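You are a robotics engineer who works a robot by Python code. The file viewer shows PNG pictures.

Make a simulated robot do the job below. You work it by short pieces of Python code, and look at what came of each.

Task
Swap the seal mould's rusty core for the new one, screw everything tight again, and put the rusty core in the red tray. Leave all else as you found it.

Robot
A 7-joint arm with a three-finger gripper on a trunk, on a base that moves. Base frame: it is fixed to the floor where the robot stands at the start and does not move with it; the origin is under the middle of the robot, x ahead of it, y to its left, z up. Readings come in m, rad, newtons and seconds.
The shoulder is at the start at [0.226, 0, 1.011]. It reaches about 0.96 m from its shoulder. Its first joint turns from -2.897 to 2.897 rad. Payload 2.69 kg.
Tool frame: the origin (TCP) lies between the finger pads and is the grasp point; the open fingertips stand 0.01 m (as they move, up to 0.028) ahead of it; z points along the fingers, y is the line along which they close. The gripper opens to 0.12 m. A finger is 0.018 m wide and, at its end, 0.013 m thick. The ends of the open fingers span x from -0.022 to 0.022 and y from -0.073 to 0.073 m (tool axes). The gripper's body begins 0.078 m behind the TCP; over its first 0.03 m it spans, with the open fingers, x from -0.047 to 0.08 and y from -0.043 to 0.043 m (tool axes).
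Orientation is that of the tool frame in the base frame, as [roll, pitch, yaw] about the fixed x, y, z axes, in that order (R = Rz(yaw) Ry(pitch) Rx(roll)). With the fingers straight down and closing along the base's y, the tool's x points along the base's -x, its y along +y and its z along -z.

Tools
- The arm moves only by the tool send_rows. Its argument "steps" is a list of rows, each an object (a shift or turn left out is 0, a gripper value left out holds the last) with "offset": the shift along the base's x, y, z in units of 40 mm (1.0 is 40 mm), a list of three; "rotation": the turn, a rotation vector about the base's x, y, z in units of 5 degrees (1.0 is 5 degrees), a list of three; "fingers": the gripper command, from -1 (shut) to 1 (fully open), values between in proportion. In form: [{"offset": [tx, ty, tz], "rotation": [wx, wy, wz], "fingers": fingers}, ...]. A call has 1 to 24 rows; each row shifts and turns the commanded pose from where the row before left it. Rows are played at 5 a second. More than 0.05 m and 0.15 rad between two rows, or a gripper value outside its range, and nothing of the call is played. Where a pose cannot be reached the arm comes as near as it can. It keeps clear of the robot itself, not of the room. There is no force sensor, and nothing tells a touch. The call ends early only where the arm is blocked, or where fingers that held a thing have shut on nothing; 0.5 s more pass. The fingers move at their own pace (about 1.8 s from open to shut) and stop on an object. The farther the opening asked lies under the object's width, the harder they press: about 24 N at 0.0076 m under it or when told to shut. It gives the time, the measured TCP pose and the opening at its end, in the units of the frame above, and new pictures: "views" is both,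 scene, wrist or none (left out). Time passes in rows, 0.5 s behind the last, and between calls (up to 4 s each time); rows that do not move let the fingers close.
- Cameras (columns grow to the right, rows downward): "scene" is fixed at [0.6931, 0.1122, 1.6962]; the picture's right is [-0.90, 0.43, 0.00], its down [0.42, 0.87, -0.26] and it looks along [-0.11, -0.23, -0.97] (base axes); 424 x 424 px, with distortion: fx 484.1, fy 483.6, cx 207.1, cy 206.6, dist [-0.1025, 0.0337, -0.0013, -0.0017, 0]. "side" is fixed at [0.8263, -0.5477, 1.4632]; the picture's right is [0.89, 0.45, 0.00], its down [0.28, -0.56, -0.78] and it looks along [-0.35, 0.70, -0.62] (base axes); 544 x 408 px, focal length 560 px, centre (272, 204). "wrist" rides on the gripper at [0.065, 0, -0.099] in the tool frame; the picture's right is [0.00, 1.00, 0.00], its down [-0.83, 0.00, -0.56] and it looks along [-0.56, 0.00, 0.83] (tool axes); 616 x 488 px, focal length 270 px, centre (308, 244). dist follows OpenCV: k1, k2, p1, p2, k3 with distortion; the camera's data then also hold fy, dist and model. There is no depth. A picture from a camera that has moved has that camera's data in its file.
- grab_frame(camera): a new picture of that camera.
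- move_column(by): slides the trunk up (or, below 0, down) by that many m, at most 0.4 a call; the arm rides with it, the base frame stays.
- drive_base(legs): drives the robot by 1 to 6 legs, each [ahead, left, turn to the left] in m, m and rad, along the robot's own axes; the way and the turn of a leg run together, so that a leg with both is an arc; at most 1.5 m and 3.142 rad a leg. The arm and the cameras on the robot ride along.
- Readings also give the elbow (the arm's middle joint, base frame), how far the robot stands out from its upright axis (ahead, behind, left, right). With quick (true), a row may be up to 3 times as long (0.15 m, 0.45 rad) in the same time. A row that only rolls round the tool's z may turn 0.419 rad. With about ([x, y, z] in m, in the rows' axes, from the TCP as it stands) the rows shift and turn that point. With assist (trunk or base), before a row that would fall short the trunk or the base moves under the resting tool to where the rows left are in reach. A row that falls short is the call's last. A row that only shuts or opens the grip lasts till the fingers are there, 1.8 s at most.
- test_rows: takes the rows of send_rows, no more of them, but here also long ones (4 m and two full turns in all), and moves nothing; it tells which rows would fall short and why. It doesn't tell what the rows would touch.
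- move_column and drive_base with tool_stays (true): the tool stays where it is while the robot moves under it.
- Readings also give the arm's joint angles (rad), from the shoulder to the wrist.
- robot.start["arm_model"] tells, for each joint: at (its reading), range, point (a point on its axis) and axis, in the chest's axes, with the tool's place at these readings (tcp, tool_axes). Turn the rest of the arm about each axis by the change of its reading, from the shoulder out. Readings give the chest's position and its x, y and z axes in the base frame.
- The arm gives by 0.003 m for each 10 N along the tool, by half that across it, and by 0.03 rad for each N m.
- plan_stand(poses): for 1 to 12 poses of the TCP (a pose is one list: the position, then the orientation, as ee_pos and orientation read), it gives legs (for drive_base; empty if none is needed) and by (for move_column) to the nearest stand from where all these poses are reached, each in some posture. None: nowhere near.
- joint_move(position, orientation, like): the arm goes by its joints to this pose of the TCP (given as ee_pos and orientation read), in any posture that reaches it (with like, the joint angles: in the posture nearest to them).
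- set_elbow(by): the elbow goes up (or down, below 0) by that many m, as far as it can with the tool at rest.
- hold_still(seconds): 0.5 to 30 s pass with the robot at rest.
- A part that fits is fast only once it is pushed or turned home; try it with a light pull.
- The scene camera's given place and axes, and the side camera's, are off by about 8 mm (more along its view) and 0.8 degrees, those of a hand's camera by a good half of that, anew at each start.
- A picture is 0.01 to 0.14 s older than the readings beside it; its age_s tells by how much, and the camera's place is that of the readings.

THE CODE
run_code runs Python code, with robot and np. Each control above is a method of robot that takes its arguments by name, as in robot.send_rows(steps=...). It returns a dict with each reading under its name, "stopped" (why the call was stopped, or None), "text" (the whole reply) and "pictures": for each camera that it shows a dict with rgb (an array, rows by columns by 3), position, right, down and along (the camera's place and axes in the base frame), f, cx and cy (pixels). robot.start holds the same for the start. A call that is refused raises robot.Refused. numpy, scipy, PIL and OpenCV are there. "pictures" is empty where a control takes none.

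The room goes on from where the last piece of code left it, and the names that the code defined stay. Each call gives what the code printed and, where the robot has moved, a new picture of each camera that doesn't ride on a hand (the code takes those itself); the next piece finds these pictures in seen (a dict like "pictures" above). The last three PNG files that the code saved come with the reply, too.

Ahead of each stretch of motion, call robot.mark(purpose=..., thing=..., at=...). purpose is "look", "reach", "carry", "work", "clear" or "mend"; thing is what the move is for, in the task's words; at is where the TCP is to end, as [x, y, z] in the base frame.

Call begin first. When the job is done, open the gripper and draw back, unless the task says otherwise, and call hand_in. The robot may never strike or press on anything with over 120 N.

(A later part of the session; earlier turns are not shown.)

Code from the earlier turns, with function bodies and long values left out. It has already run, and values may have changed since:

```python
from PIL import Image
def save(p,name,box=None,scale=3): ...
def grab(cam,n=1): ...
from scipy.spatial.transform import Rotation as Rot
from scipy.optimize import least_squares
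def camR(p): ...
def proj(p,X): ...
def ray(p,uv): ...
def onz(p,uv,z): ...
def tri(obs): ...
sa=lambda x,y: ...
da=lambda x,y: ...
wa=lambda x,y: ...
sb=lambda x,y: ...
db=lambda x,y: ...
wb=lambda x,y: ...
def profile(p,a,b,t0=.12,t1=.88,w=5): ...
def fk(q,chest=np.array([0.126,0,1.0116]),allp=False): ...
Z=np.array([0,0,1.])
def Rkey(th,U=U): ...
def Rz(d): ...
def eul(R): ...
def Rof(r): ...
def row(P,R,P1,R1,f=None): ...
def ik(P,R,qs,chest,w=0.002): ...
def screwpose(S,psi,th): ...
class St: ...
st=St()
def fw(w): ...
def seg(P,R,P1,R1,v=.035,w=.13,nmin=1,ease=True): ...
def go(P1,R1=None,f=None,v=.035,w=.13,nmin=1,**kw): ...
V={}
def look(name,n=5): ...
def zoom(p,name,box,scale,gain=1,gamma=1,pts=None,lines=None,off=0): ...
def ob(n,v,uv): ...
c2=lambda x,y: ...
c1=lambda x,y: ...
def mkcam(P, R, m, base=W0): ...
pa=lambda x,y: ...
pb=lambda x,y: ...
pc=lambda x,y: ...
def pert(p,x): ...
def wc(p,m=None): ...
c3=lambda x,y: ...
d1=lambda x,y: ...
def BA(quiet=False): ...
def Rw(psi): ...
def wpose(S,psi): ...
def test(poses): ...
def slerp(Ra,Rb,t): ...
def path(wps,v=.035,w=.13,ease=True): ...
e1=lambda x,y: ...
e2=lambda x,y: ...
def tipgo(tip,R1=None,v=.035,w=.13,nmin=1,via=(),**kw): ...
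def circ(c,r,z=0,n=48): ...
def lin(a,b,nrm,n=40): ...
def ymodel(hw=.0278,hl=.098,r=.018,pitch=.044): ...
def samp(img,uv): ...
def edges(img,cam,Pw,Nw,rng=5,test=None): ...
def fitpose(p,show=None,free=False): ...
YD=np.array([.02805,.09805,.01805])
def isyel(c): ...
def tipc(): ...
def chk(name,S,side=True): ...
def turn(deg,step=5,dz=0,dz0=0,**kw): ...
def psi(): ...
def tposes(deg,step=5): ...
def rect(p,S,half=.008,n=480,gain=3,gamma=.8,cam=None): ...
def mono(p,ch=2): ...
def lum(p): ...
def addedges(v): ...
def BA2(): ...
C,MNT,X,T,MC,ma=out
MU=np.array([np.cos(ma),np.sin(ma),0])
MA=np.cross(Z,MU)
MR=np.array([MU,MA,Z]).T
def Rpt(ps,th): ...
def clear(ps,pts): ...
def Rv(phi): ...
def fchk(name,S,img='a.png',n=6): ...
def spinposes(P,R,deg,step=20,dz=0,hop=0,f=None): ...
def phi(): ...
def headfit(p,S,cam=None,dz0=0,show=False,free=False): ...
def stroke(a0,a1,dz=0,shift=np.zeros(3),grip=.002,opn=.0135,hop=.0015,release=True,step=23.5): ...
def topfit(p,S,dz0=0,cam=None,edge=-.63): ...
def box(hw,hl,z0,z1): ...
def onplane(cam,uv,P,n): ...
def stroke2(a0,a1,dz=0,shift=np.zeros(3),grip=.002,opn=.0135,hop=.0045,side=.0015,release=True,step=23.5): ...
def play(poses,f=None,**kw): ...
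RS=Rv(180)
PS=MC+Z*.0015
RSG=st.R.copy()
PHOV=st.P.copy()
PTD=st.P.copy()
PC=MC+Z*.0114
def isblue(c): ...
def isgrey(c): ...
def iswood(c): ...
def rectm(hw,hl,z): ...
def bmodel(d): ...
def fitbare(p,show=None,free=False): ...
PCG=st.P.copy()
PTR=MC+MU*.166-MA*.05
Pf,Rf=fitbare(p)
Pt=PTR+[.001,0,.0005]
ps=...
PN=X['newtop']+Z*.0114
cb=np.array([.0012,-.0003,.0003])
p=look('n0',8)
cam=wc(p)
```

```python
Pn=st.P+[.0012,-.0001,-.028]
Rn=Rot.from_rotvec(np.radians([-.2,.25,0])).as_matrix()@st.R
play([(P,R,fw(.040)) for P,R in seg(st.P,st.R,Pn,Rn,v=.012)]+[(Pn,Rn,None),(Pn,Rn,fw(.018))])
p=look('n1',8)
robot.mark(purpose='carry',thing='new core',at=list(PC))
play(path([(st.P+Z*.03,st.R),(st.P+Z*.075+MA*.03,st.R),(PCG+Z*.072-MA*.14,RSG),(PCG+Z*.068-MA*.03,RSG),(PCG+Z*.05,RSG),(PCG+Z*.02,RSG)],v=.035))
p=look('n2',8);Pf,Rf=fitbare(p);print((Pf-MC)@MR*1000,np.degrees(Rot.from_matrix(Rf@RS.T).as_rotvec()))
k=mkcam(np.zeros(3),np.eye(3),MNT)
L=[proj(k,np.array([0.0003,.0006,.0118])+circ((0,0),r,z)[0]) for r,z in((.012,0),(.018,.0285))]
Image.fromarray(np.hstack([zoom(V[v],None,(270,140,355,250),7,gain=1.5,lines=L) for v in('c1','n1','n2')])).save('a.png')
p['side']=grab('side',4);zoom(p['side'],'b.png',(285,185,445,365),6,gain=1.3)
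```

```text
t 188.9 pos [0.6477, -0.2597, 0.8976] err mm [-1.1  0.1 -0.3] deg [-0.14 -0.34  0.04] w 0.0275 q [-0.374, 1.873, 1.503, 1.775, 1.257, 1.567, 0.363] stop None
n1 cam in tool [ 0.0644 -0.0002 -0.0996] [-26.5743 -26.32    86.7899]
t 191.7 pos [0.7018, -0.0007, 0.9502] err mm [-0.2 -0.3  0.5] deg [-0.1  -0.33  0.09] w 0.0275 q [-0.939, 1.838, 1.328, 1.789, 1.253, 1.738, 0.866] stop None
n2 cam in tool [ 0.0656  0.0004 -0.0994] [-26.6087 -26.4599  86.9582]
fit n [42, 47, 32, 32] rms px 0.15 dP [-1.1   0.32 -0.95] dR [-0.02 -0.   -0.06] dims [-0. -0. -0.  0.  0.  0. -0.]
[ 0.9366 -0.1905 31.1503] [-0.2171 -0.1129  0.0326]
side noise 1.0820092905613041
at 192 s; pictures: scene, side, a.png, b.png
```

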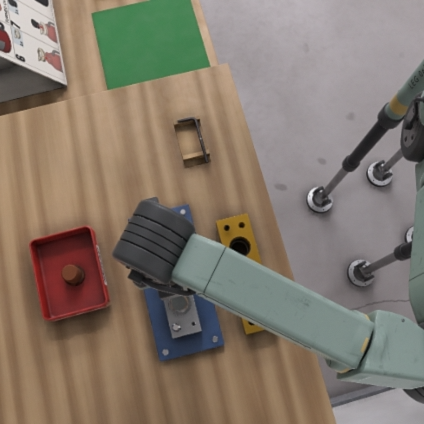

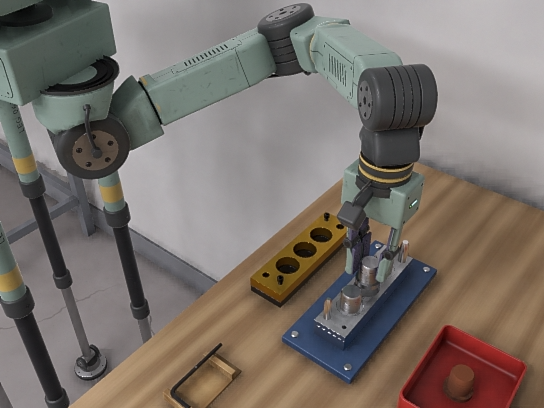

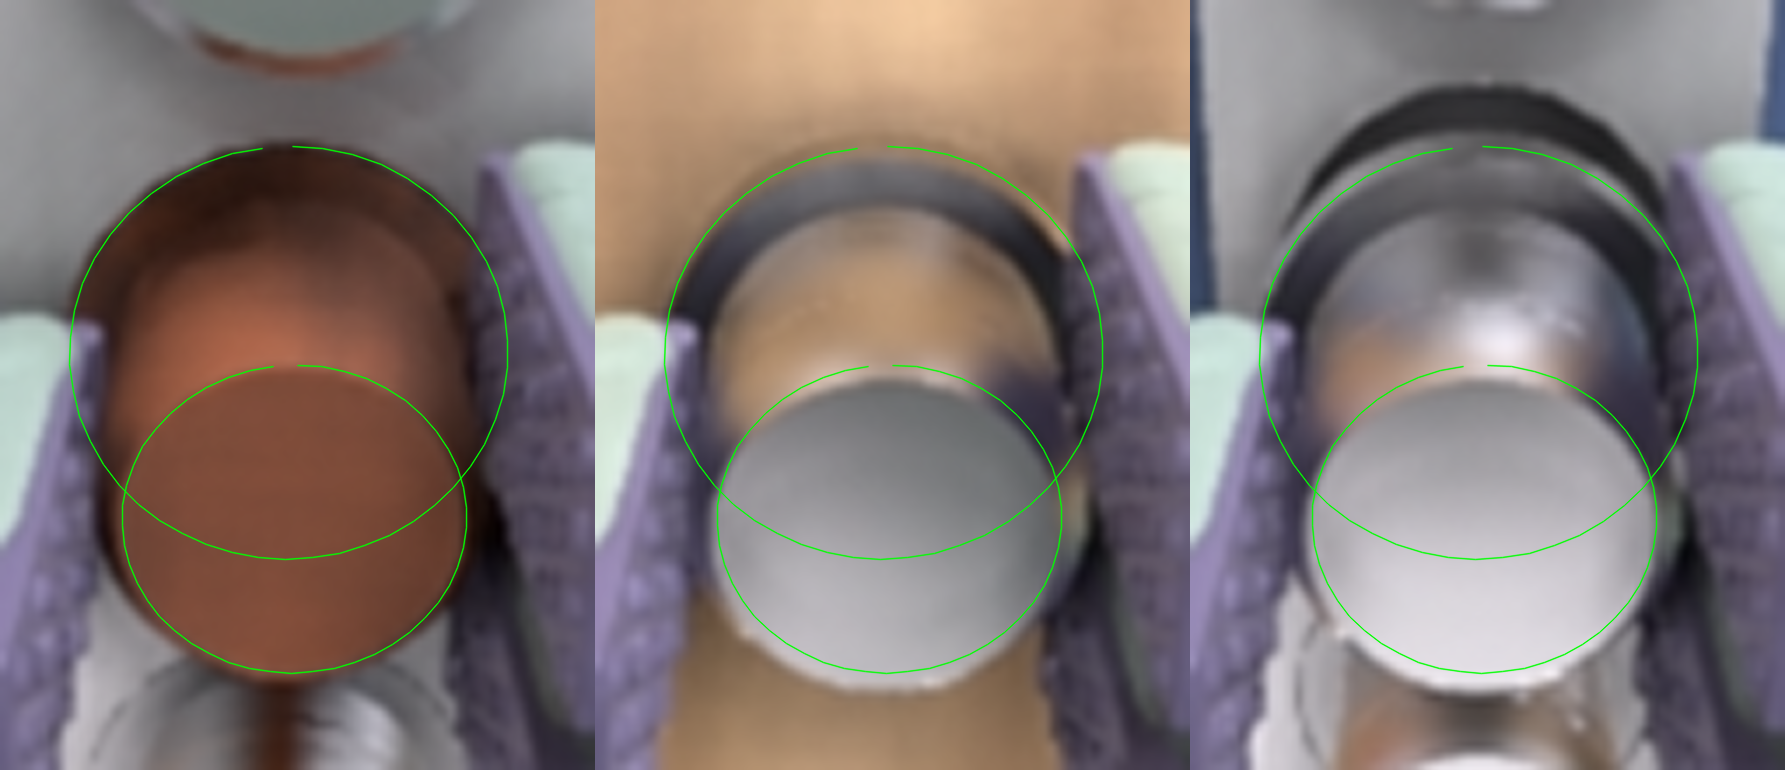

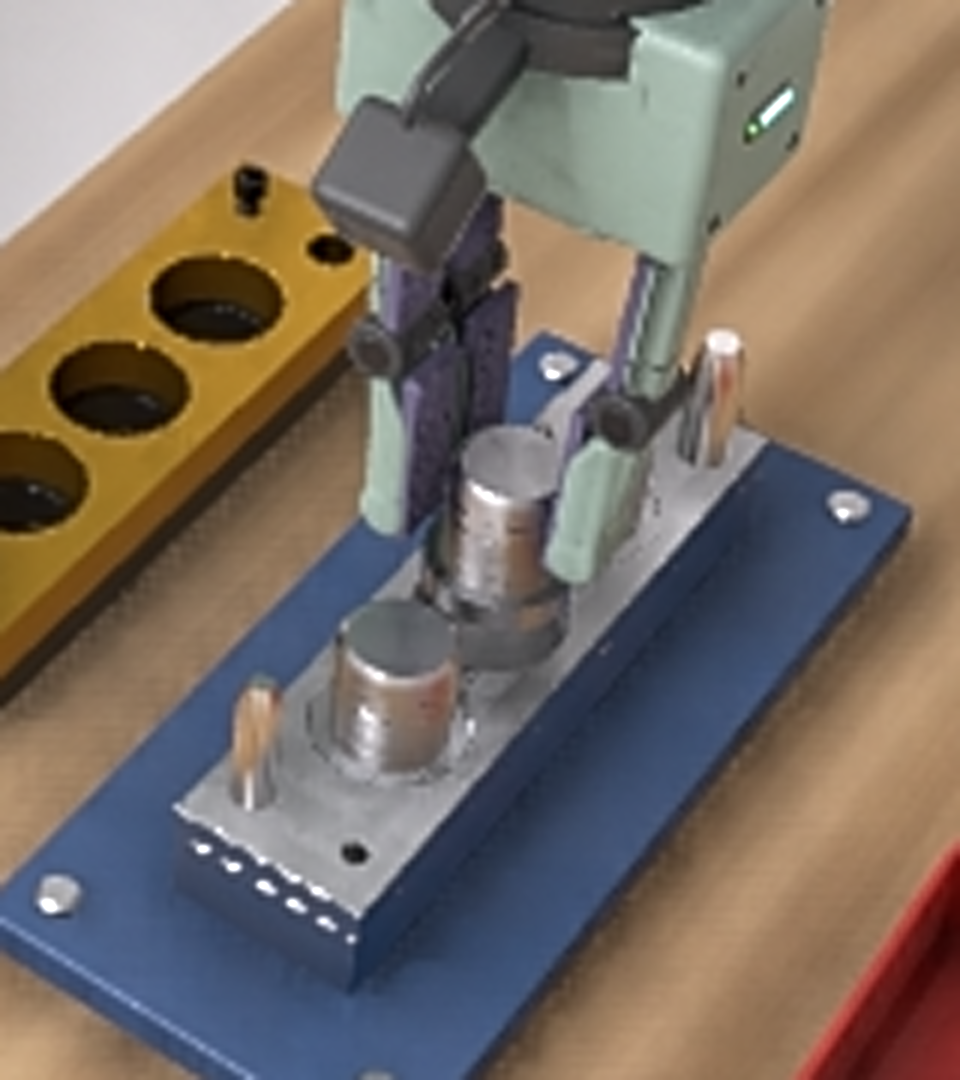

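```python
P_=st.P-MU*.0004+MA*.0004
play([(P_-Z*d,st.R) for d in(.004,.009,.013,.016,.0185)])
p=look('n3',6);Pf,Rf=fitbare(p);l=(Pf-MC)@MR*1000;print(l)
if l[2]<14.2:
    play([(st.P-Z*d,st.R) for d in(.002,.004)])
    p=look('n4',6);Pf,Rf=fitbare(p);l=(Pf-MC)@MR*1000;print(l)
zoom(p,'a.png',(230,40,400,260),5,gain=1.3)
p['side']=grab('side',4);zoom(p['side'],'b.png',(315,235,425,335),10,gain=1.3)
```

```text
t 193.0 pos [0.7008, 0.0004, 0.9315] err mm [-0.9  0.3  0.3] deg [-0.15 -0.32  0.09] w 0.0275 q [-0.946, 1.813, 1.353, 1.815, 1.279, 1.712, 0.859] stop None
n3 cam in tool [ 0.0641  0.0021 -0.0998] [-26.6365 -26.4608  86.9181]
fit n [41, 45, 21, 32] rms px 0.17 dP [-0.5  -0.18 -1.01] dR [-0.02 -0.01 -0.08] dims [-0.01  0.    0.    0.   -0.    0.   -0.01]
[ 0.4202  0.316  12.3852]
t 193.6 pos [0.7003, 0.0002, 0.9286] err mm [-1.4  0.1  1.4] deg [-0.18 -0.43  0.09] w 0.0275 q [-0.946, 1.81, 1.356, 1.815, 1.283, 1.709, 0.859] stop None
n4 cam in tool [ 0.065  -0.0006 -0.0999] [-26.5857 -26.2913  86.9092]
fit n [41, 44, 19, 32] rms px 0.15 dP [ 0.15 -0.   -0.02] dR [-0.01  0.02 -0.07] dims [-0.01  0.   -0.    0.   -0.    0.   -0.02]
[ 0.5674  0.3194 10.4793]
side noise 1.0824526548969462
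at 194 s; pictures: scene, side, a.png, b.png
```

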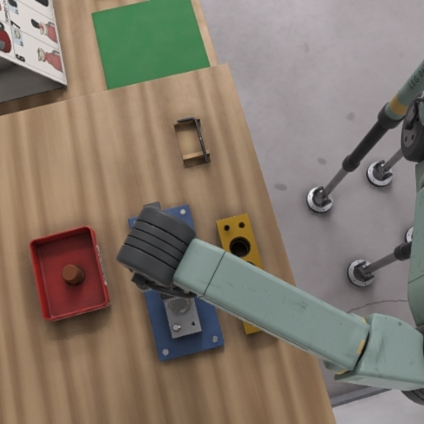

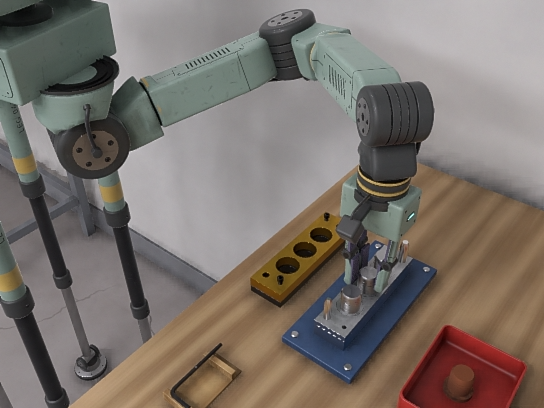

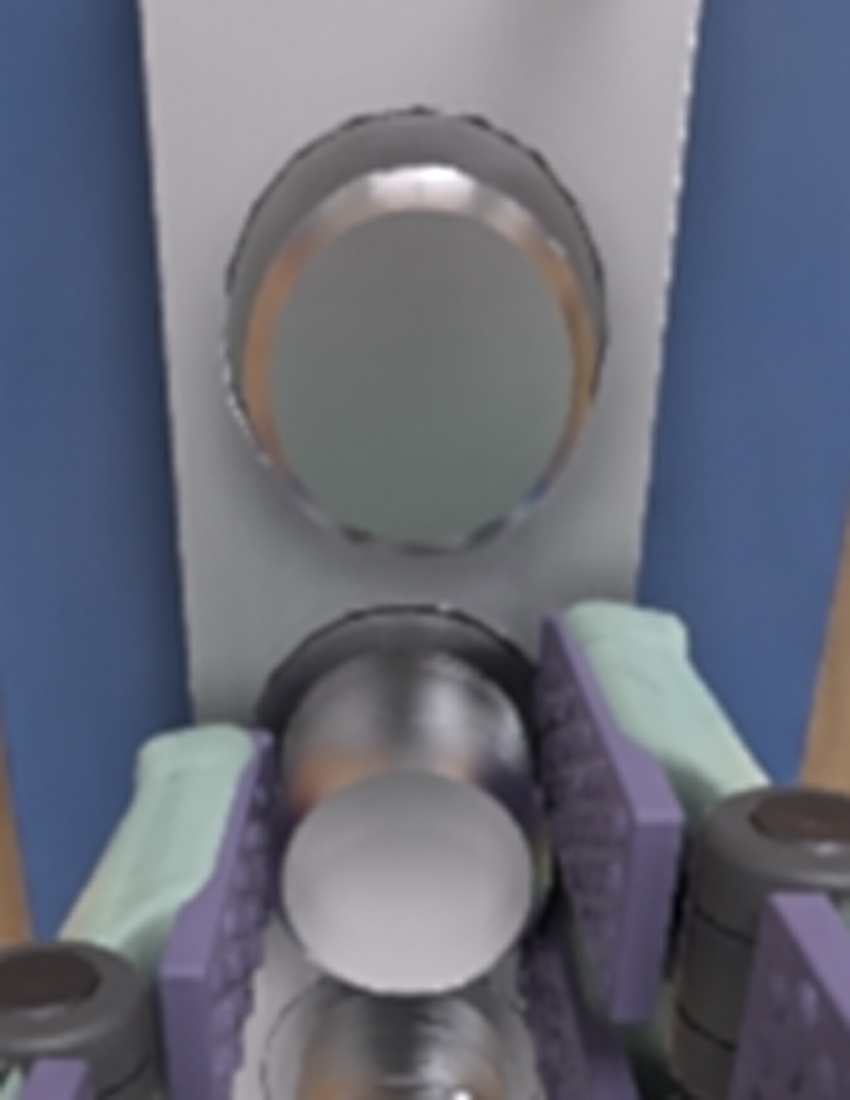

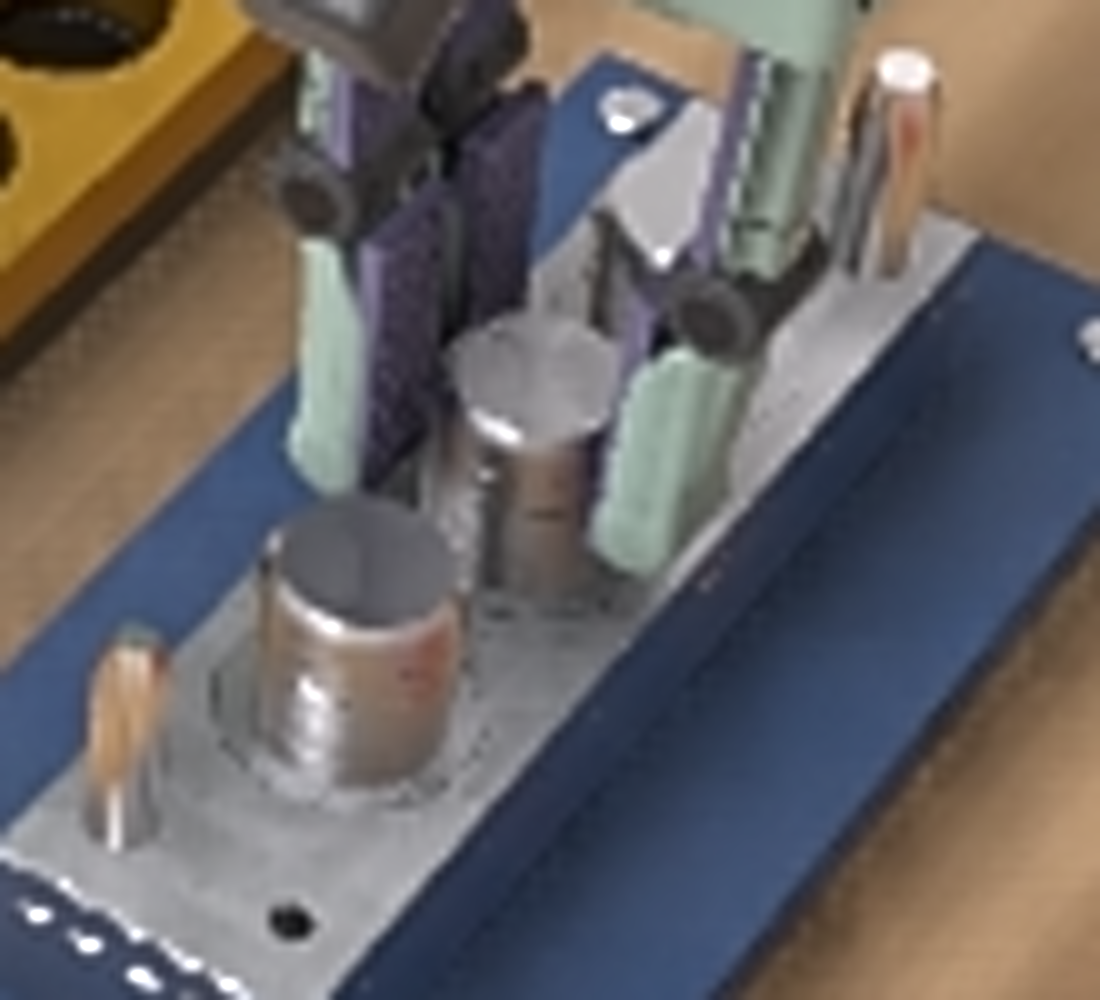

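```python
robot.mark(purpose='clear',thing='new core',at=list(st.P+Z*.04))
play([(st.P+Z*.001,st.R,None),(st.P+Z*.001,st.R,fw(.044))])
Ph=PTD+Z*.0015
robot.mark(purpose='reach',thing="mould's two plates",at=list(Ph))
ps=path([(st.P+Z*.03,st.R),(st.P+Z*.04-MU*.025,st.R),(Ph+Z*.07+MU*.02,st.R),(Ph+Z*.034,st.R)],v=.03)
play([(P,R,fw(.072) if i>0 else None) for i,(P,R) in enumerate(ps)])
def fitstack(p,guess,show=None):
    """pose of the yellow plate's top in the tool frame"""
    k=mkcam(np.zeros(3),np.eye(3),MNT);x=np.zeros(6);Pm,Nm=ymodel(*YD);R0_=RS.T@MR
    def cam(x):
        R=Rot.from_rotvec(x[3:]).as_matrix()@R0_;P=guess+x[:3];return mkcam(-R.T@P,R.T,MNT)
    for rng in(10,5,3,3):
        ok,e,n=edges(p['flt'],cam(x),Pm,Nm,rng)
        s=least_squares(lambda x:np.r_[((proj(cam(x),Pm[ok])-e[ok])*n[ok]).sum(1)/.7,x/np.array([.005]*3+[.005,.005,.03])],x,x_scale=1e-3,loss='soft_l1',f_scale=.7);x=s.x
    print('stack in tool',((guess+x[:3])*1000).round(2),np.degrees(x[3:]).round(2),'n',ok.sum(),round(np.median(abs(s.fun[:-6])),2))
    if show: zoom(p,show,(0,0,616,400),2.5,pts=e[ok])
    return guess+x[:3],x[3:]
for v in('s1','s4','s5'):fitstack(V[v],np.array([0,0,.0015]))
p=look('s7',8);g,gr=fitstack(p,np.array([0,0,.034]),'a.png')
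p['side']=grab('side',6)
a=V['s5']['side']['flt'];b=p['side']['flt']
Image.fromarray(np.hstack([zoom(q,None,(315,235,425,335),7,gain=1.3) for q in(V['s5']['side'],p['side'])])).save('b.png')
```

```text
t 194.5 pos [0.7002, 0.0005, 0.929] err mm [-1.5  0.4  0.8] deg [-0.15 -0.32  0.09] w 0.0433 q [-0.946, 1.81, 1.358, 1.817, 1.283, 1.709, 0.859] stop None
t 196.4 pos [0.5849, 0.0446, 0.915] err mm [-3.   0.3  1.7] deg [-0.18 -0.43  0.09] w 0.0716 q [-1.262, 1.758, 1.253, 2.203, 1.229, 1.705, 0.78] stop None
stack in tool [ 0.8  -0.04  1.28] [ 0.01 -0.16  0.03] n 226 0.21
stack in tool [ 0.82 -0.14  2.  ] [-0.36 -0.44  0.07] n 228 0.3
stack in tool [ 0.81 -0.13  1.93] [-0.22 -0.37  0.03] n 228 0.22
s7 cam in tool [ 0.0644 -0.0025 -0.0993] [-26.6704 -26.3118  86.9057]
stack in tool [ 0.66  0.69 36.08] [ 0.07 -0.25  0.18] n 238 0.19
side noise 1.084118743905862
at 196 s; pictures: scene, side, a.png, b.png
```

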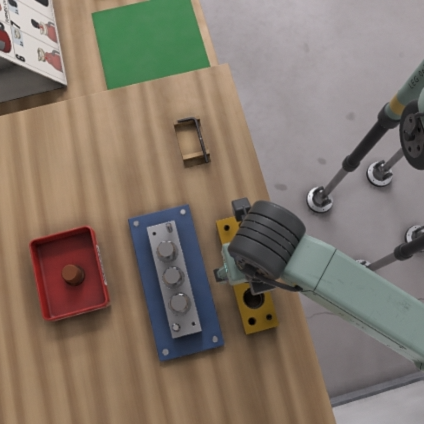

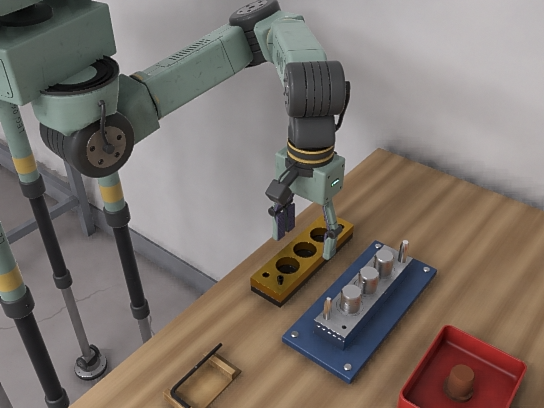

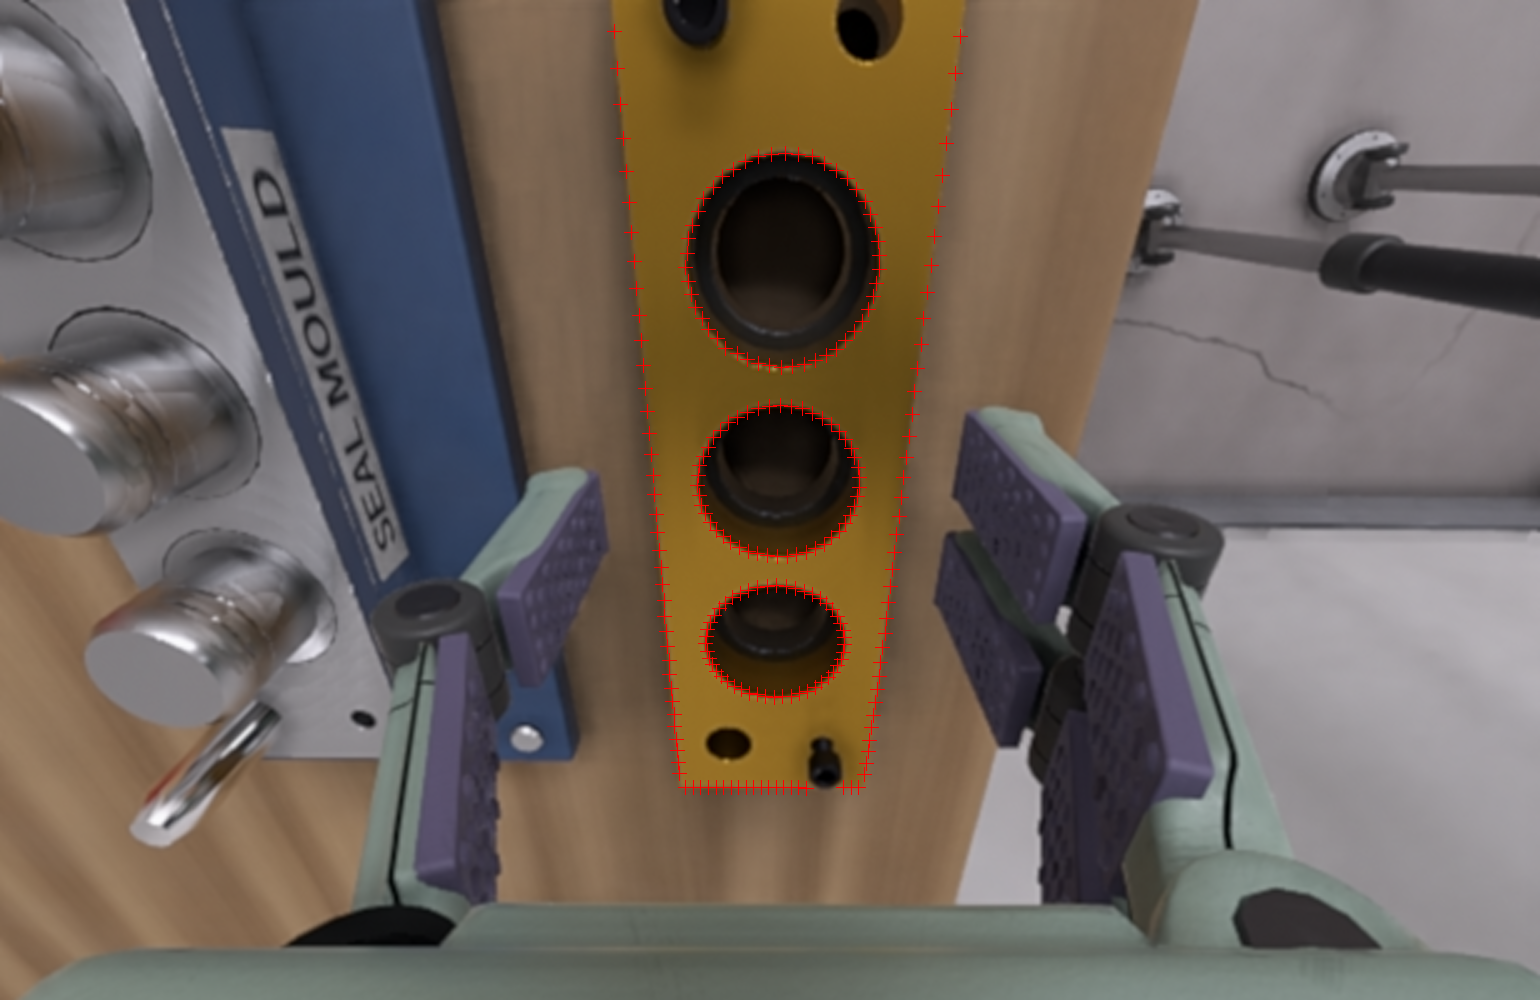

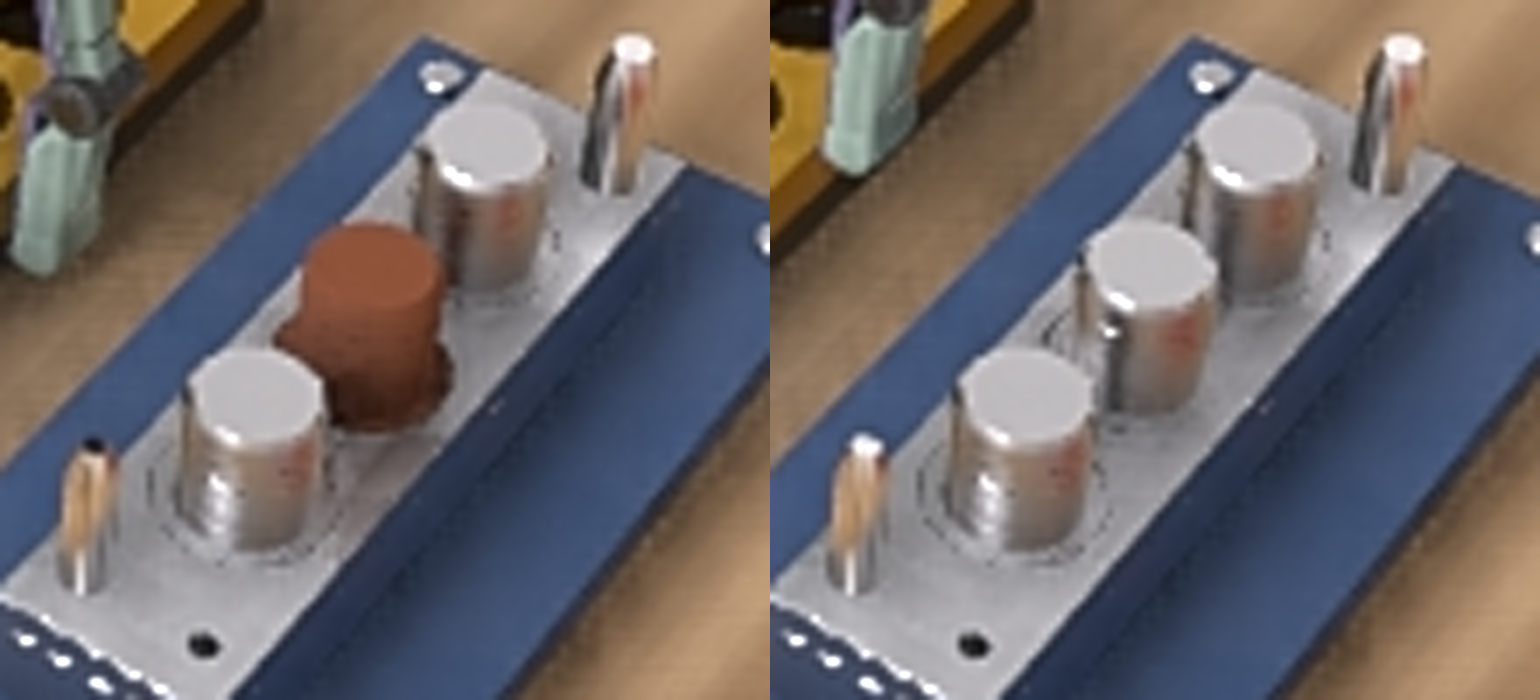

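```python
Rt=Rof(st.r)
Pn=st.P+Rt@(g-[0,0,.0009]);Rn=st.R@Rot.from_rotvec(gr).as_matrix()
play([(P,R,fw(.066)) for P,R in seg(st.P,st.R,Pn,Rn,v=.012)]+[(Pn,Rn,None),(Pn,Rn,-1.0)])
p=look('s8',6);g,gr=fitstack(p,np.array([0,0,.001]))
robot.mark(purpose='carry',thing="mould's two plates",at=list(PS))
Pa=PHOV-MA*.0008
ps=[(st.P+Z*d,st.R) for d in(.003,.007,.013)]
P_=st.P;st.P=ps[-1][0]
ps+=path([(P_+Z*.06,st.R),(P_+Z*.098+MU*.02,st.R),(Pa+Z*.002-MU*.02,st.R),(Pa-Z*.005,st.R)],v=.02);st.P=P_
play(ps)
p=look('s9',8);g,gr=fitstack(p,np.array([0,0,.001]))
print('stack centre by readings',(p['P']+p['R']@g-MC)@MR*1000,'rot',np.degrees(Rot.from_matrix(p['R']@Rot.from_rotvec(gr).as_matrix()@RS.T).as_rotvec()))
p['side']=grab('side',6);zoom(p['side'],'c.png',(285,185,445,365),6,gain=1.3)
zoom(p,'a.png',(0,0,616,400),2.5,lines=[proj(wc(p),MC+circ((0,-.044),.012,0)[0]@MR.T)])
Image.fromarray(np.hstack([zoom(V[v],None,(250,0,380,180),6,gain=1.5,lines=[proj(wc(V[v]),MC+circ((0,-.044),.012,0)[0]@MR.T)]) for v in('s4','s9')])).save('b.png')
```

```text
t 198.5 pos [0.5856, 0.0433, 0.8774] err mm [-1.6 -0.3 -0.7] deg [ 0.03 -0.46  0.27] w 0.056 q [-1.264, 1.721, 1.333, 2.244, 1.311, 1.66, 0.766] stop None
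s8 cam in tool [ 0.0637  0.0003 -0.1015] [-26.588  -26.3254  86.8417]
stack in tool [ 0.09 -0.06 -0.09] [-0.12  0.2   0.08] n 231 0.23
t 202.5 pos [0.6982, -0.0011, 0.971] err mm [-1.8 -0.7  0.3] deg [ 0.09 -0.18  0.33] w 0.056 q [-0.937, 1.871, 1.3, 1.773, 1.222, 1.765, 0.866] stop None
s9 cam in tool [ 0.0648 -0.0001 -0.0992] [-26.5095 -26.4517  87.024 ]
stack in tool [ 0.08 -0.21  0.45] [-0.39  0.21  0.07] n 231 0.32
stack centre by readings [-1.1608 -1.4892 52.445 ] rot [0.0959 0.3443 0.082 ]
side noise 1.082364217127514
at 202 s; pictures: scene, side, c.png, a.png, b.png
```

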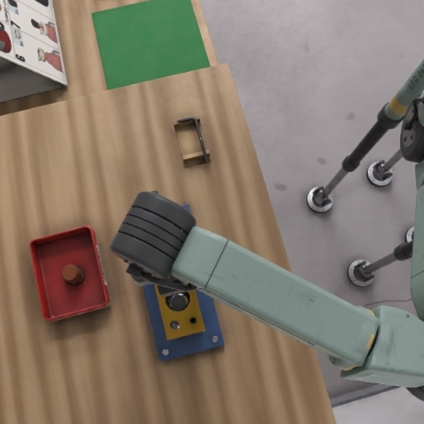

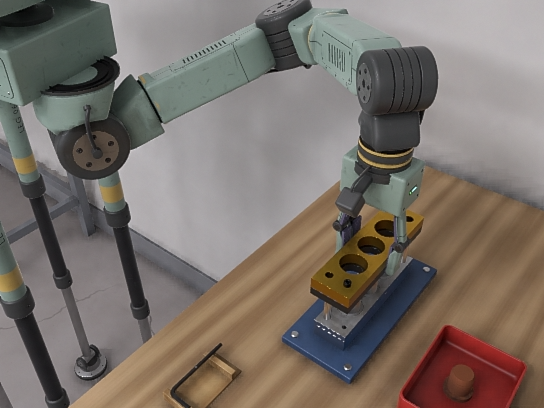

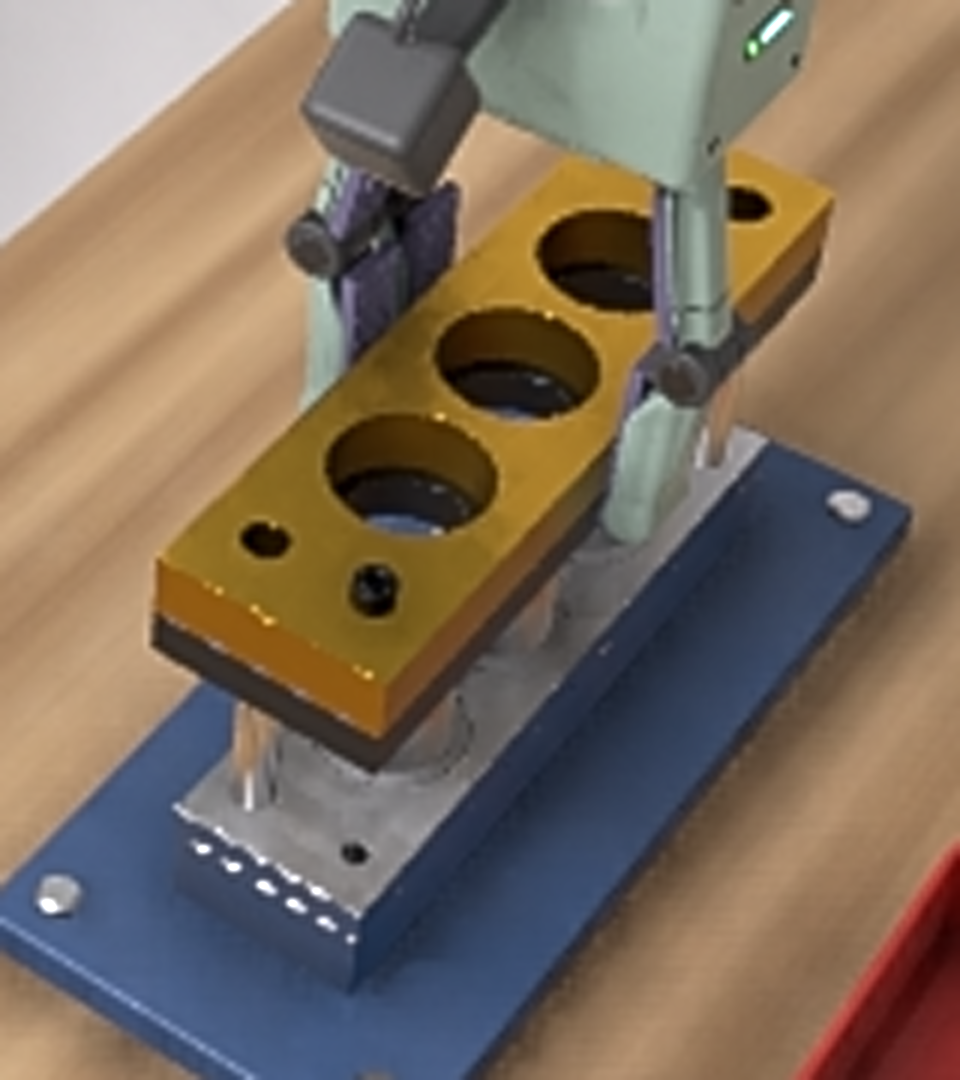

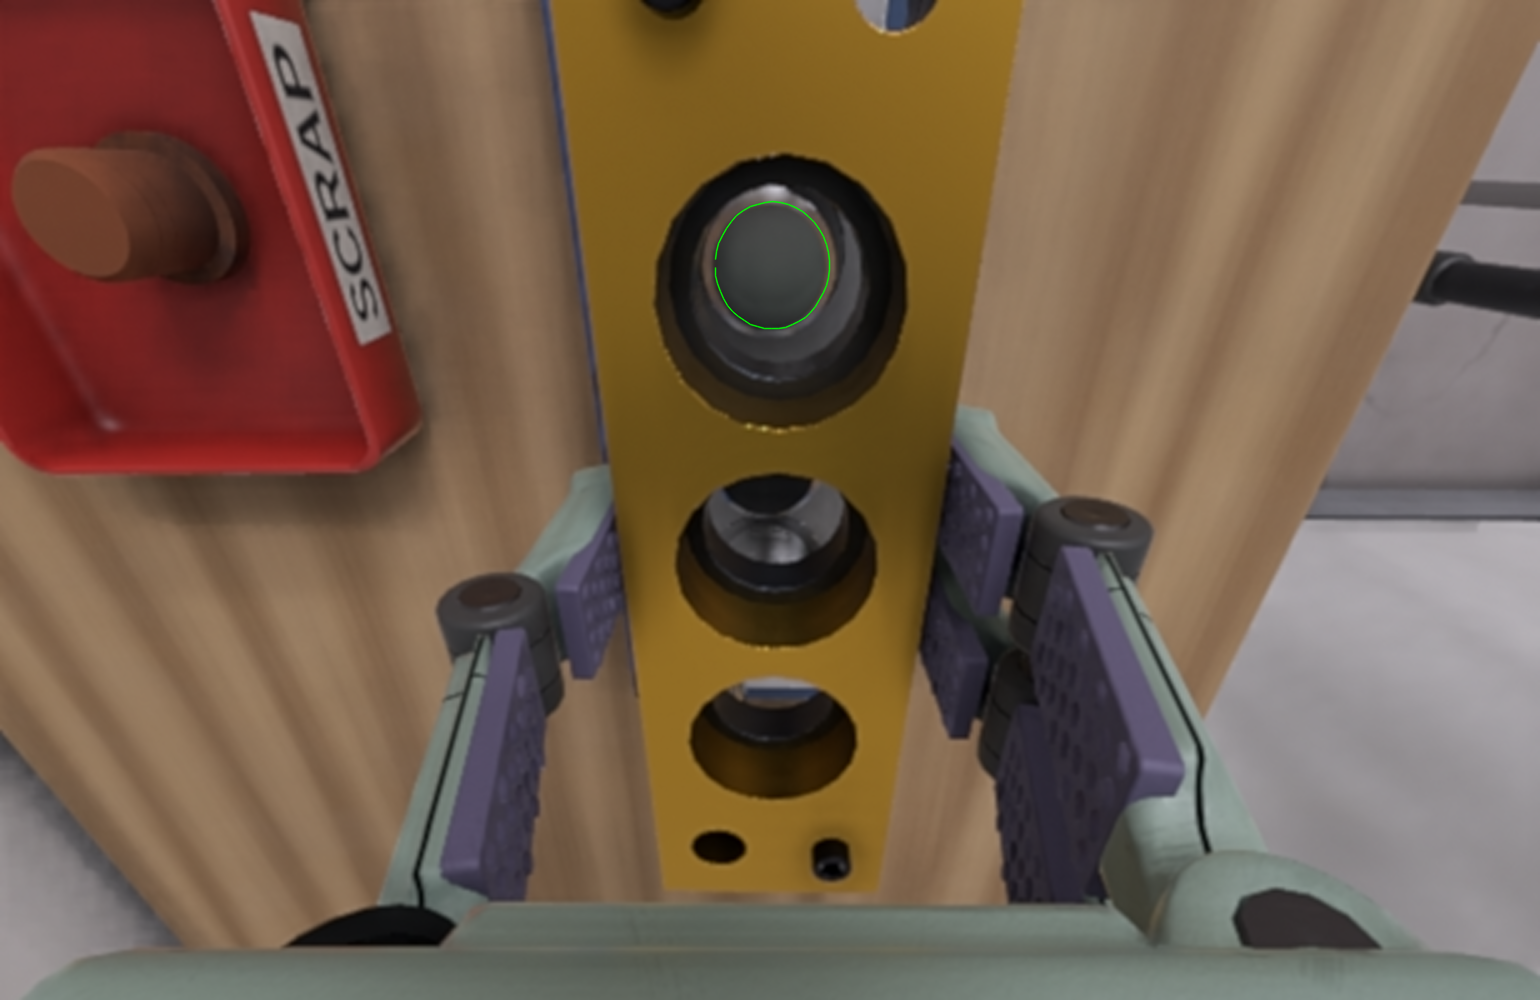

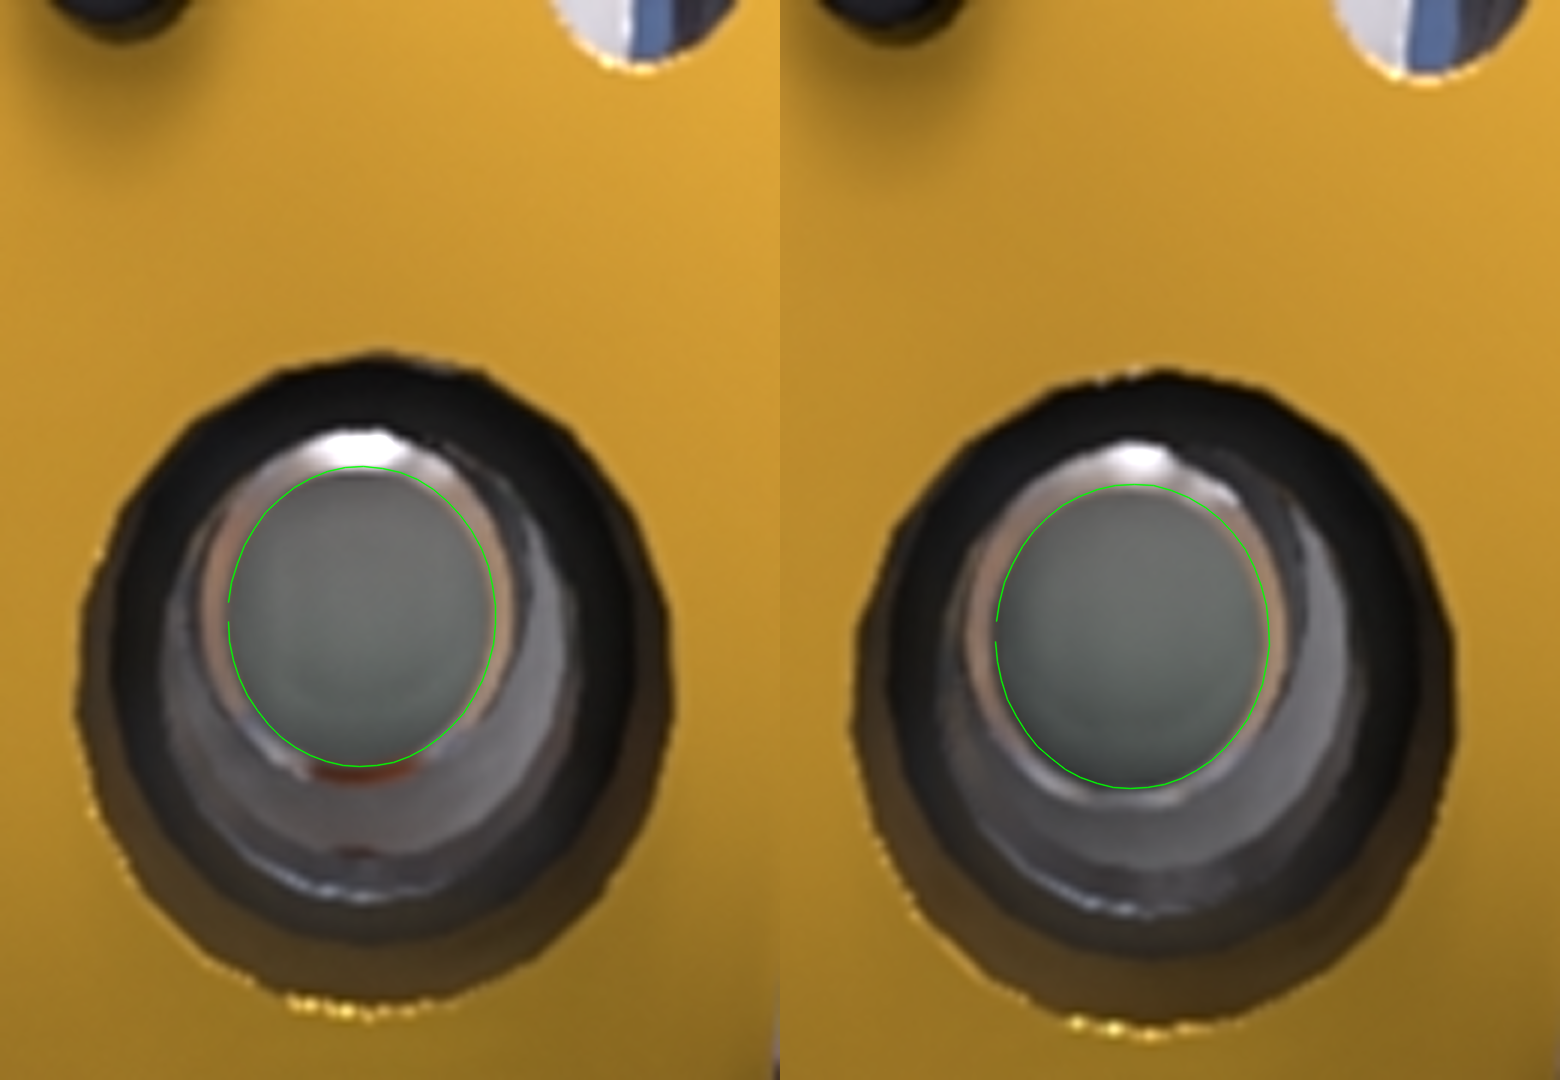

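```python
P_=st.P+MU*.0016+MA*.0014;Rn=Rot.from_rotvec(np.radians([-.05,-.12,-.08])).as_matrix()@st.R
play([(P_-Z*d,Rn) for d in(.005,.011,.016,.020,.024,.028)])
p=look('s10',6);g,gr=fitstack(p,np.array([0,0,.001]));l=(p['P']+p['R']@g-MC)@MR*1000;print(l)
if l[2]<26.2:
    play([(st.P-Z*d,st.R) for d in(.005,.010,.015,.019,.022,.0245,.0265)])
    p=look('s11',6);g,gr=fitstack(p,np.array([0,0,.001]));l=(p['P']+p['R']@g-MC)@MR*1000;print(l)
p['side']=grab('side',6);zoom(p['side'],'c.png',(285,185,445,365),6,gain=1.3)
zoom({'flt':128+3*(p['side']['flt']-V['s1']['side']['flt'])},'b.png',(285,185,445,365),6)
zoom(p,'a.png',(0,0,616,400),2.5)
```

```text
t 203.9 pos [0.7007, -0.0, 0.9428] err mm [-1.2 -0.6  0.1] deg [0.17 0.06 0.41] w 0.056 q [-0.942, 1.834, 1.34, 1.801, 1.26, 1.73, 0.862] stop None
s10 cam in tool [ 0.0655 -0.0002 -0.0996] [-26.4261 -26.4191  86.9054]
stack in tool [ 0.12 -0.2   0.38] [-0.5   0.22  0.04] n 216 0.3
[ 1.0523  0.0561 24.3116]
t 205.6 pos [0.7004, 0.0, 0.9191] err mm [-1.5 -0.6  2.9] deg [ 0.   -0.44  0.41] w 0.056 q [-0.953, 1.803, 1.372, 1.836, 1.299, 1.691, 0.852] stop None
s11 cam in tool [ 0.0641  0.0007 -0.0992] [-26.5287 -26.3331  86.9037]
stack in tool [ 0.11 -0.12  0.49] [-0.4   0.22  0.02] n 229 0.24
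[0.6829 0.0061 0.5093]
side noise 1.0812741051941133
at 206 s; pictures: scene, side, c.png, b.png, a.png
```

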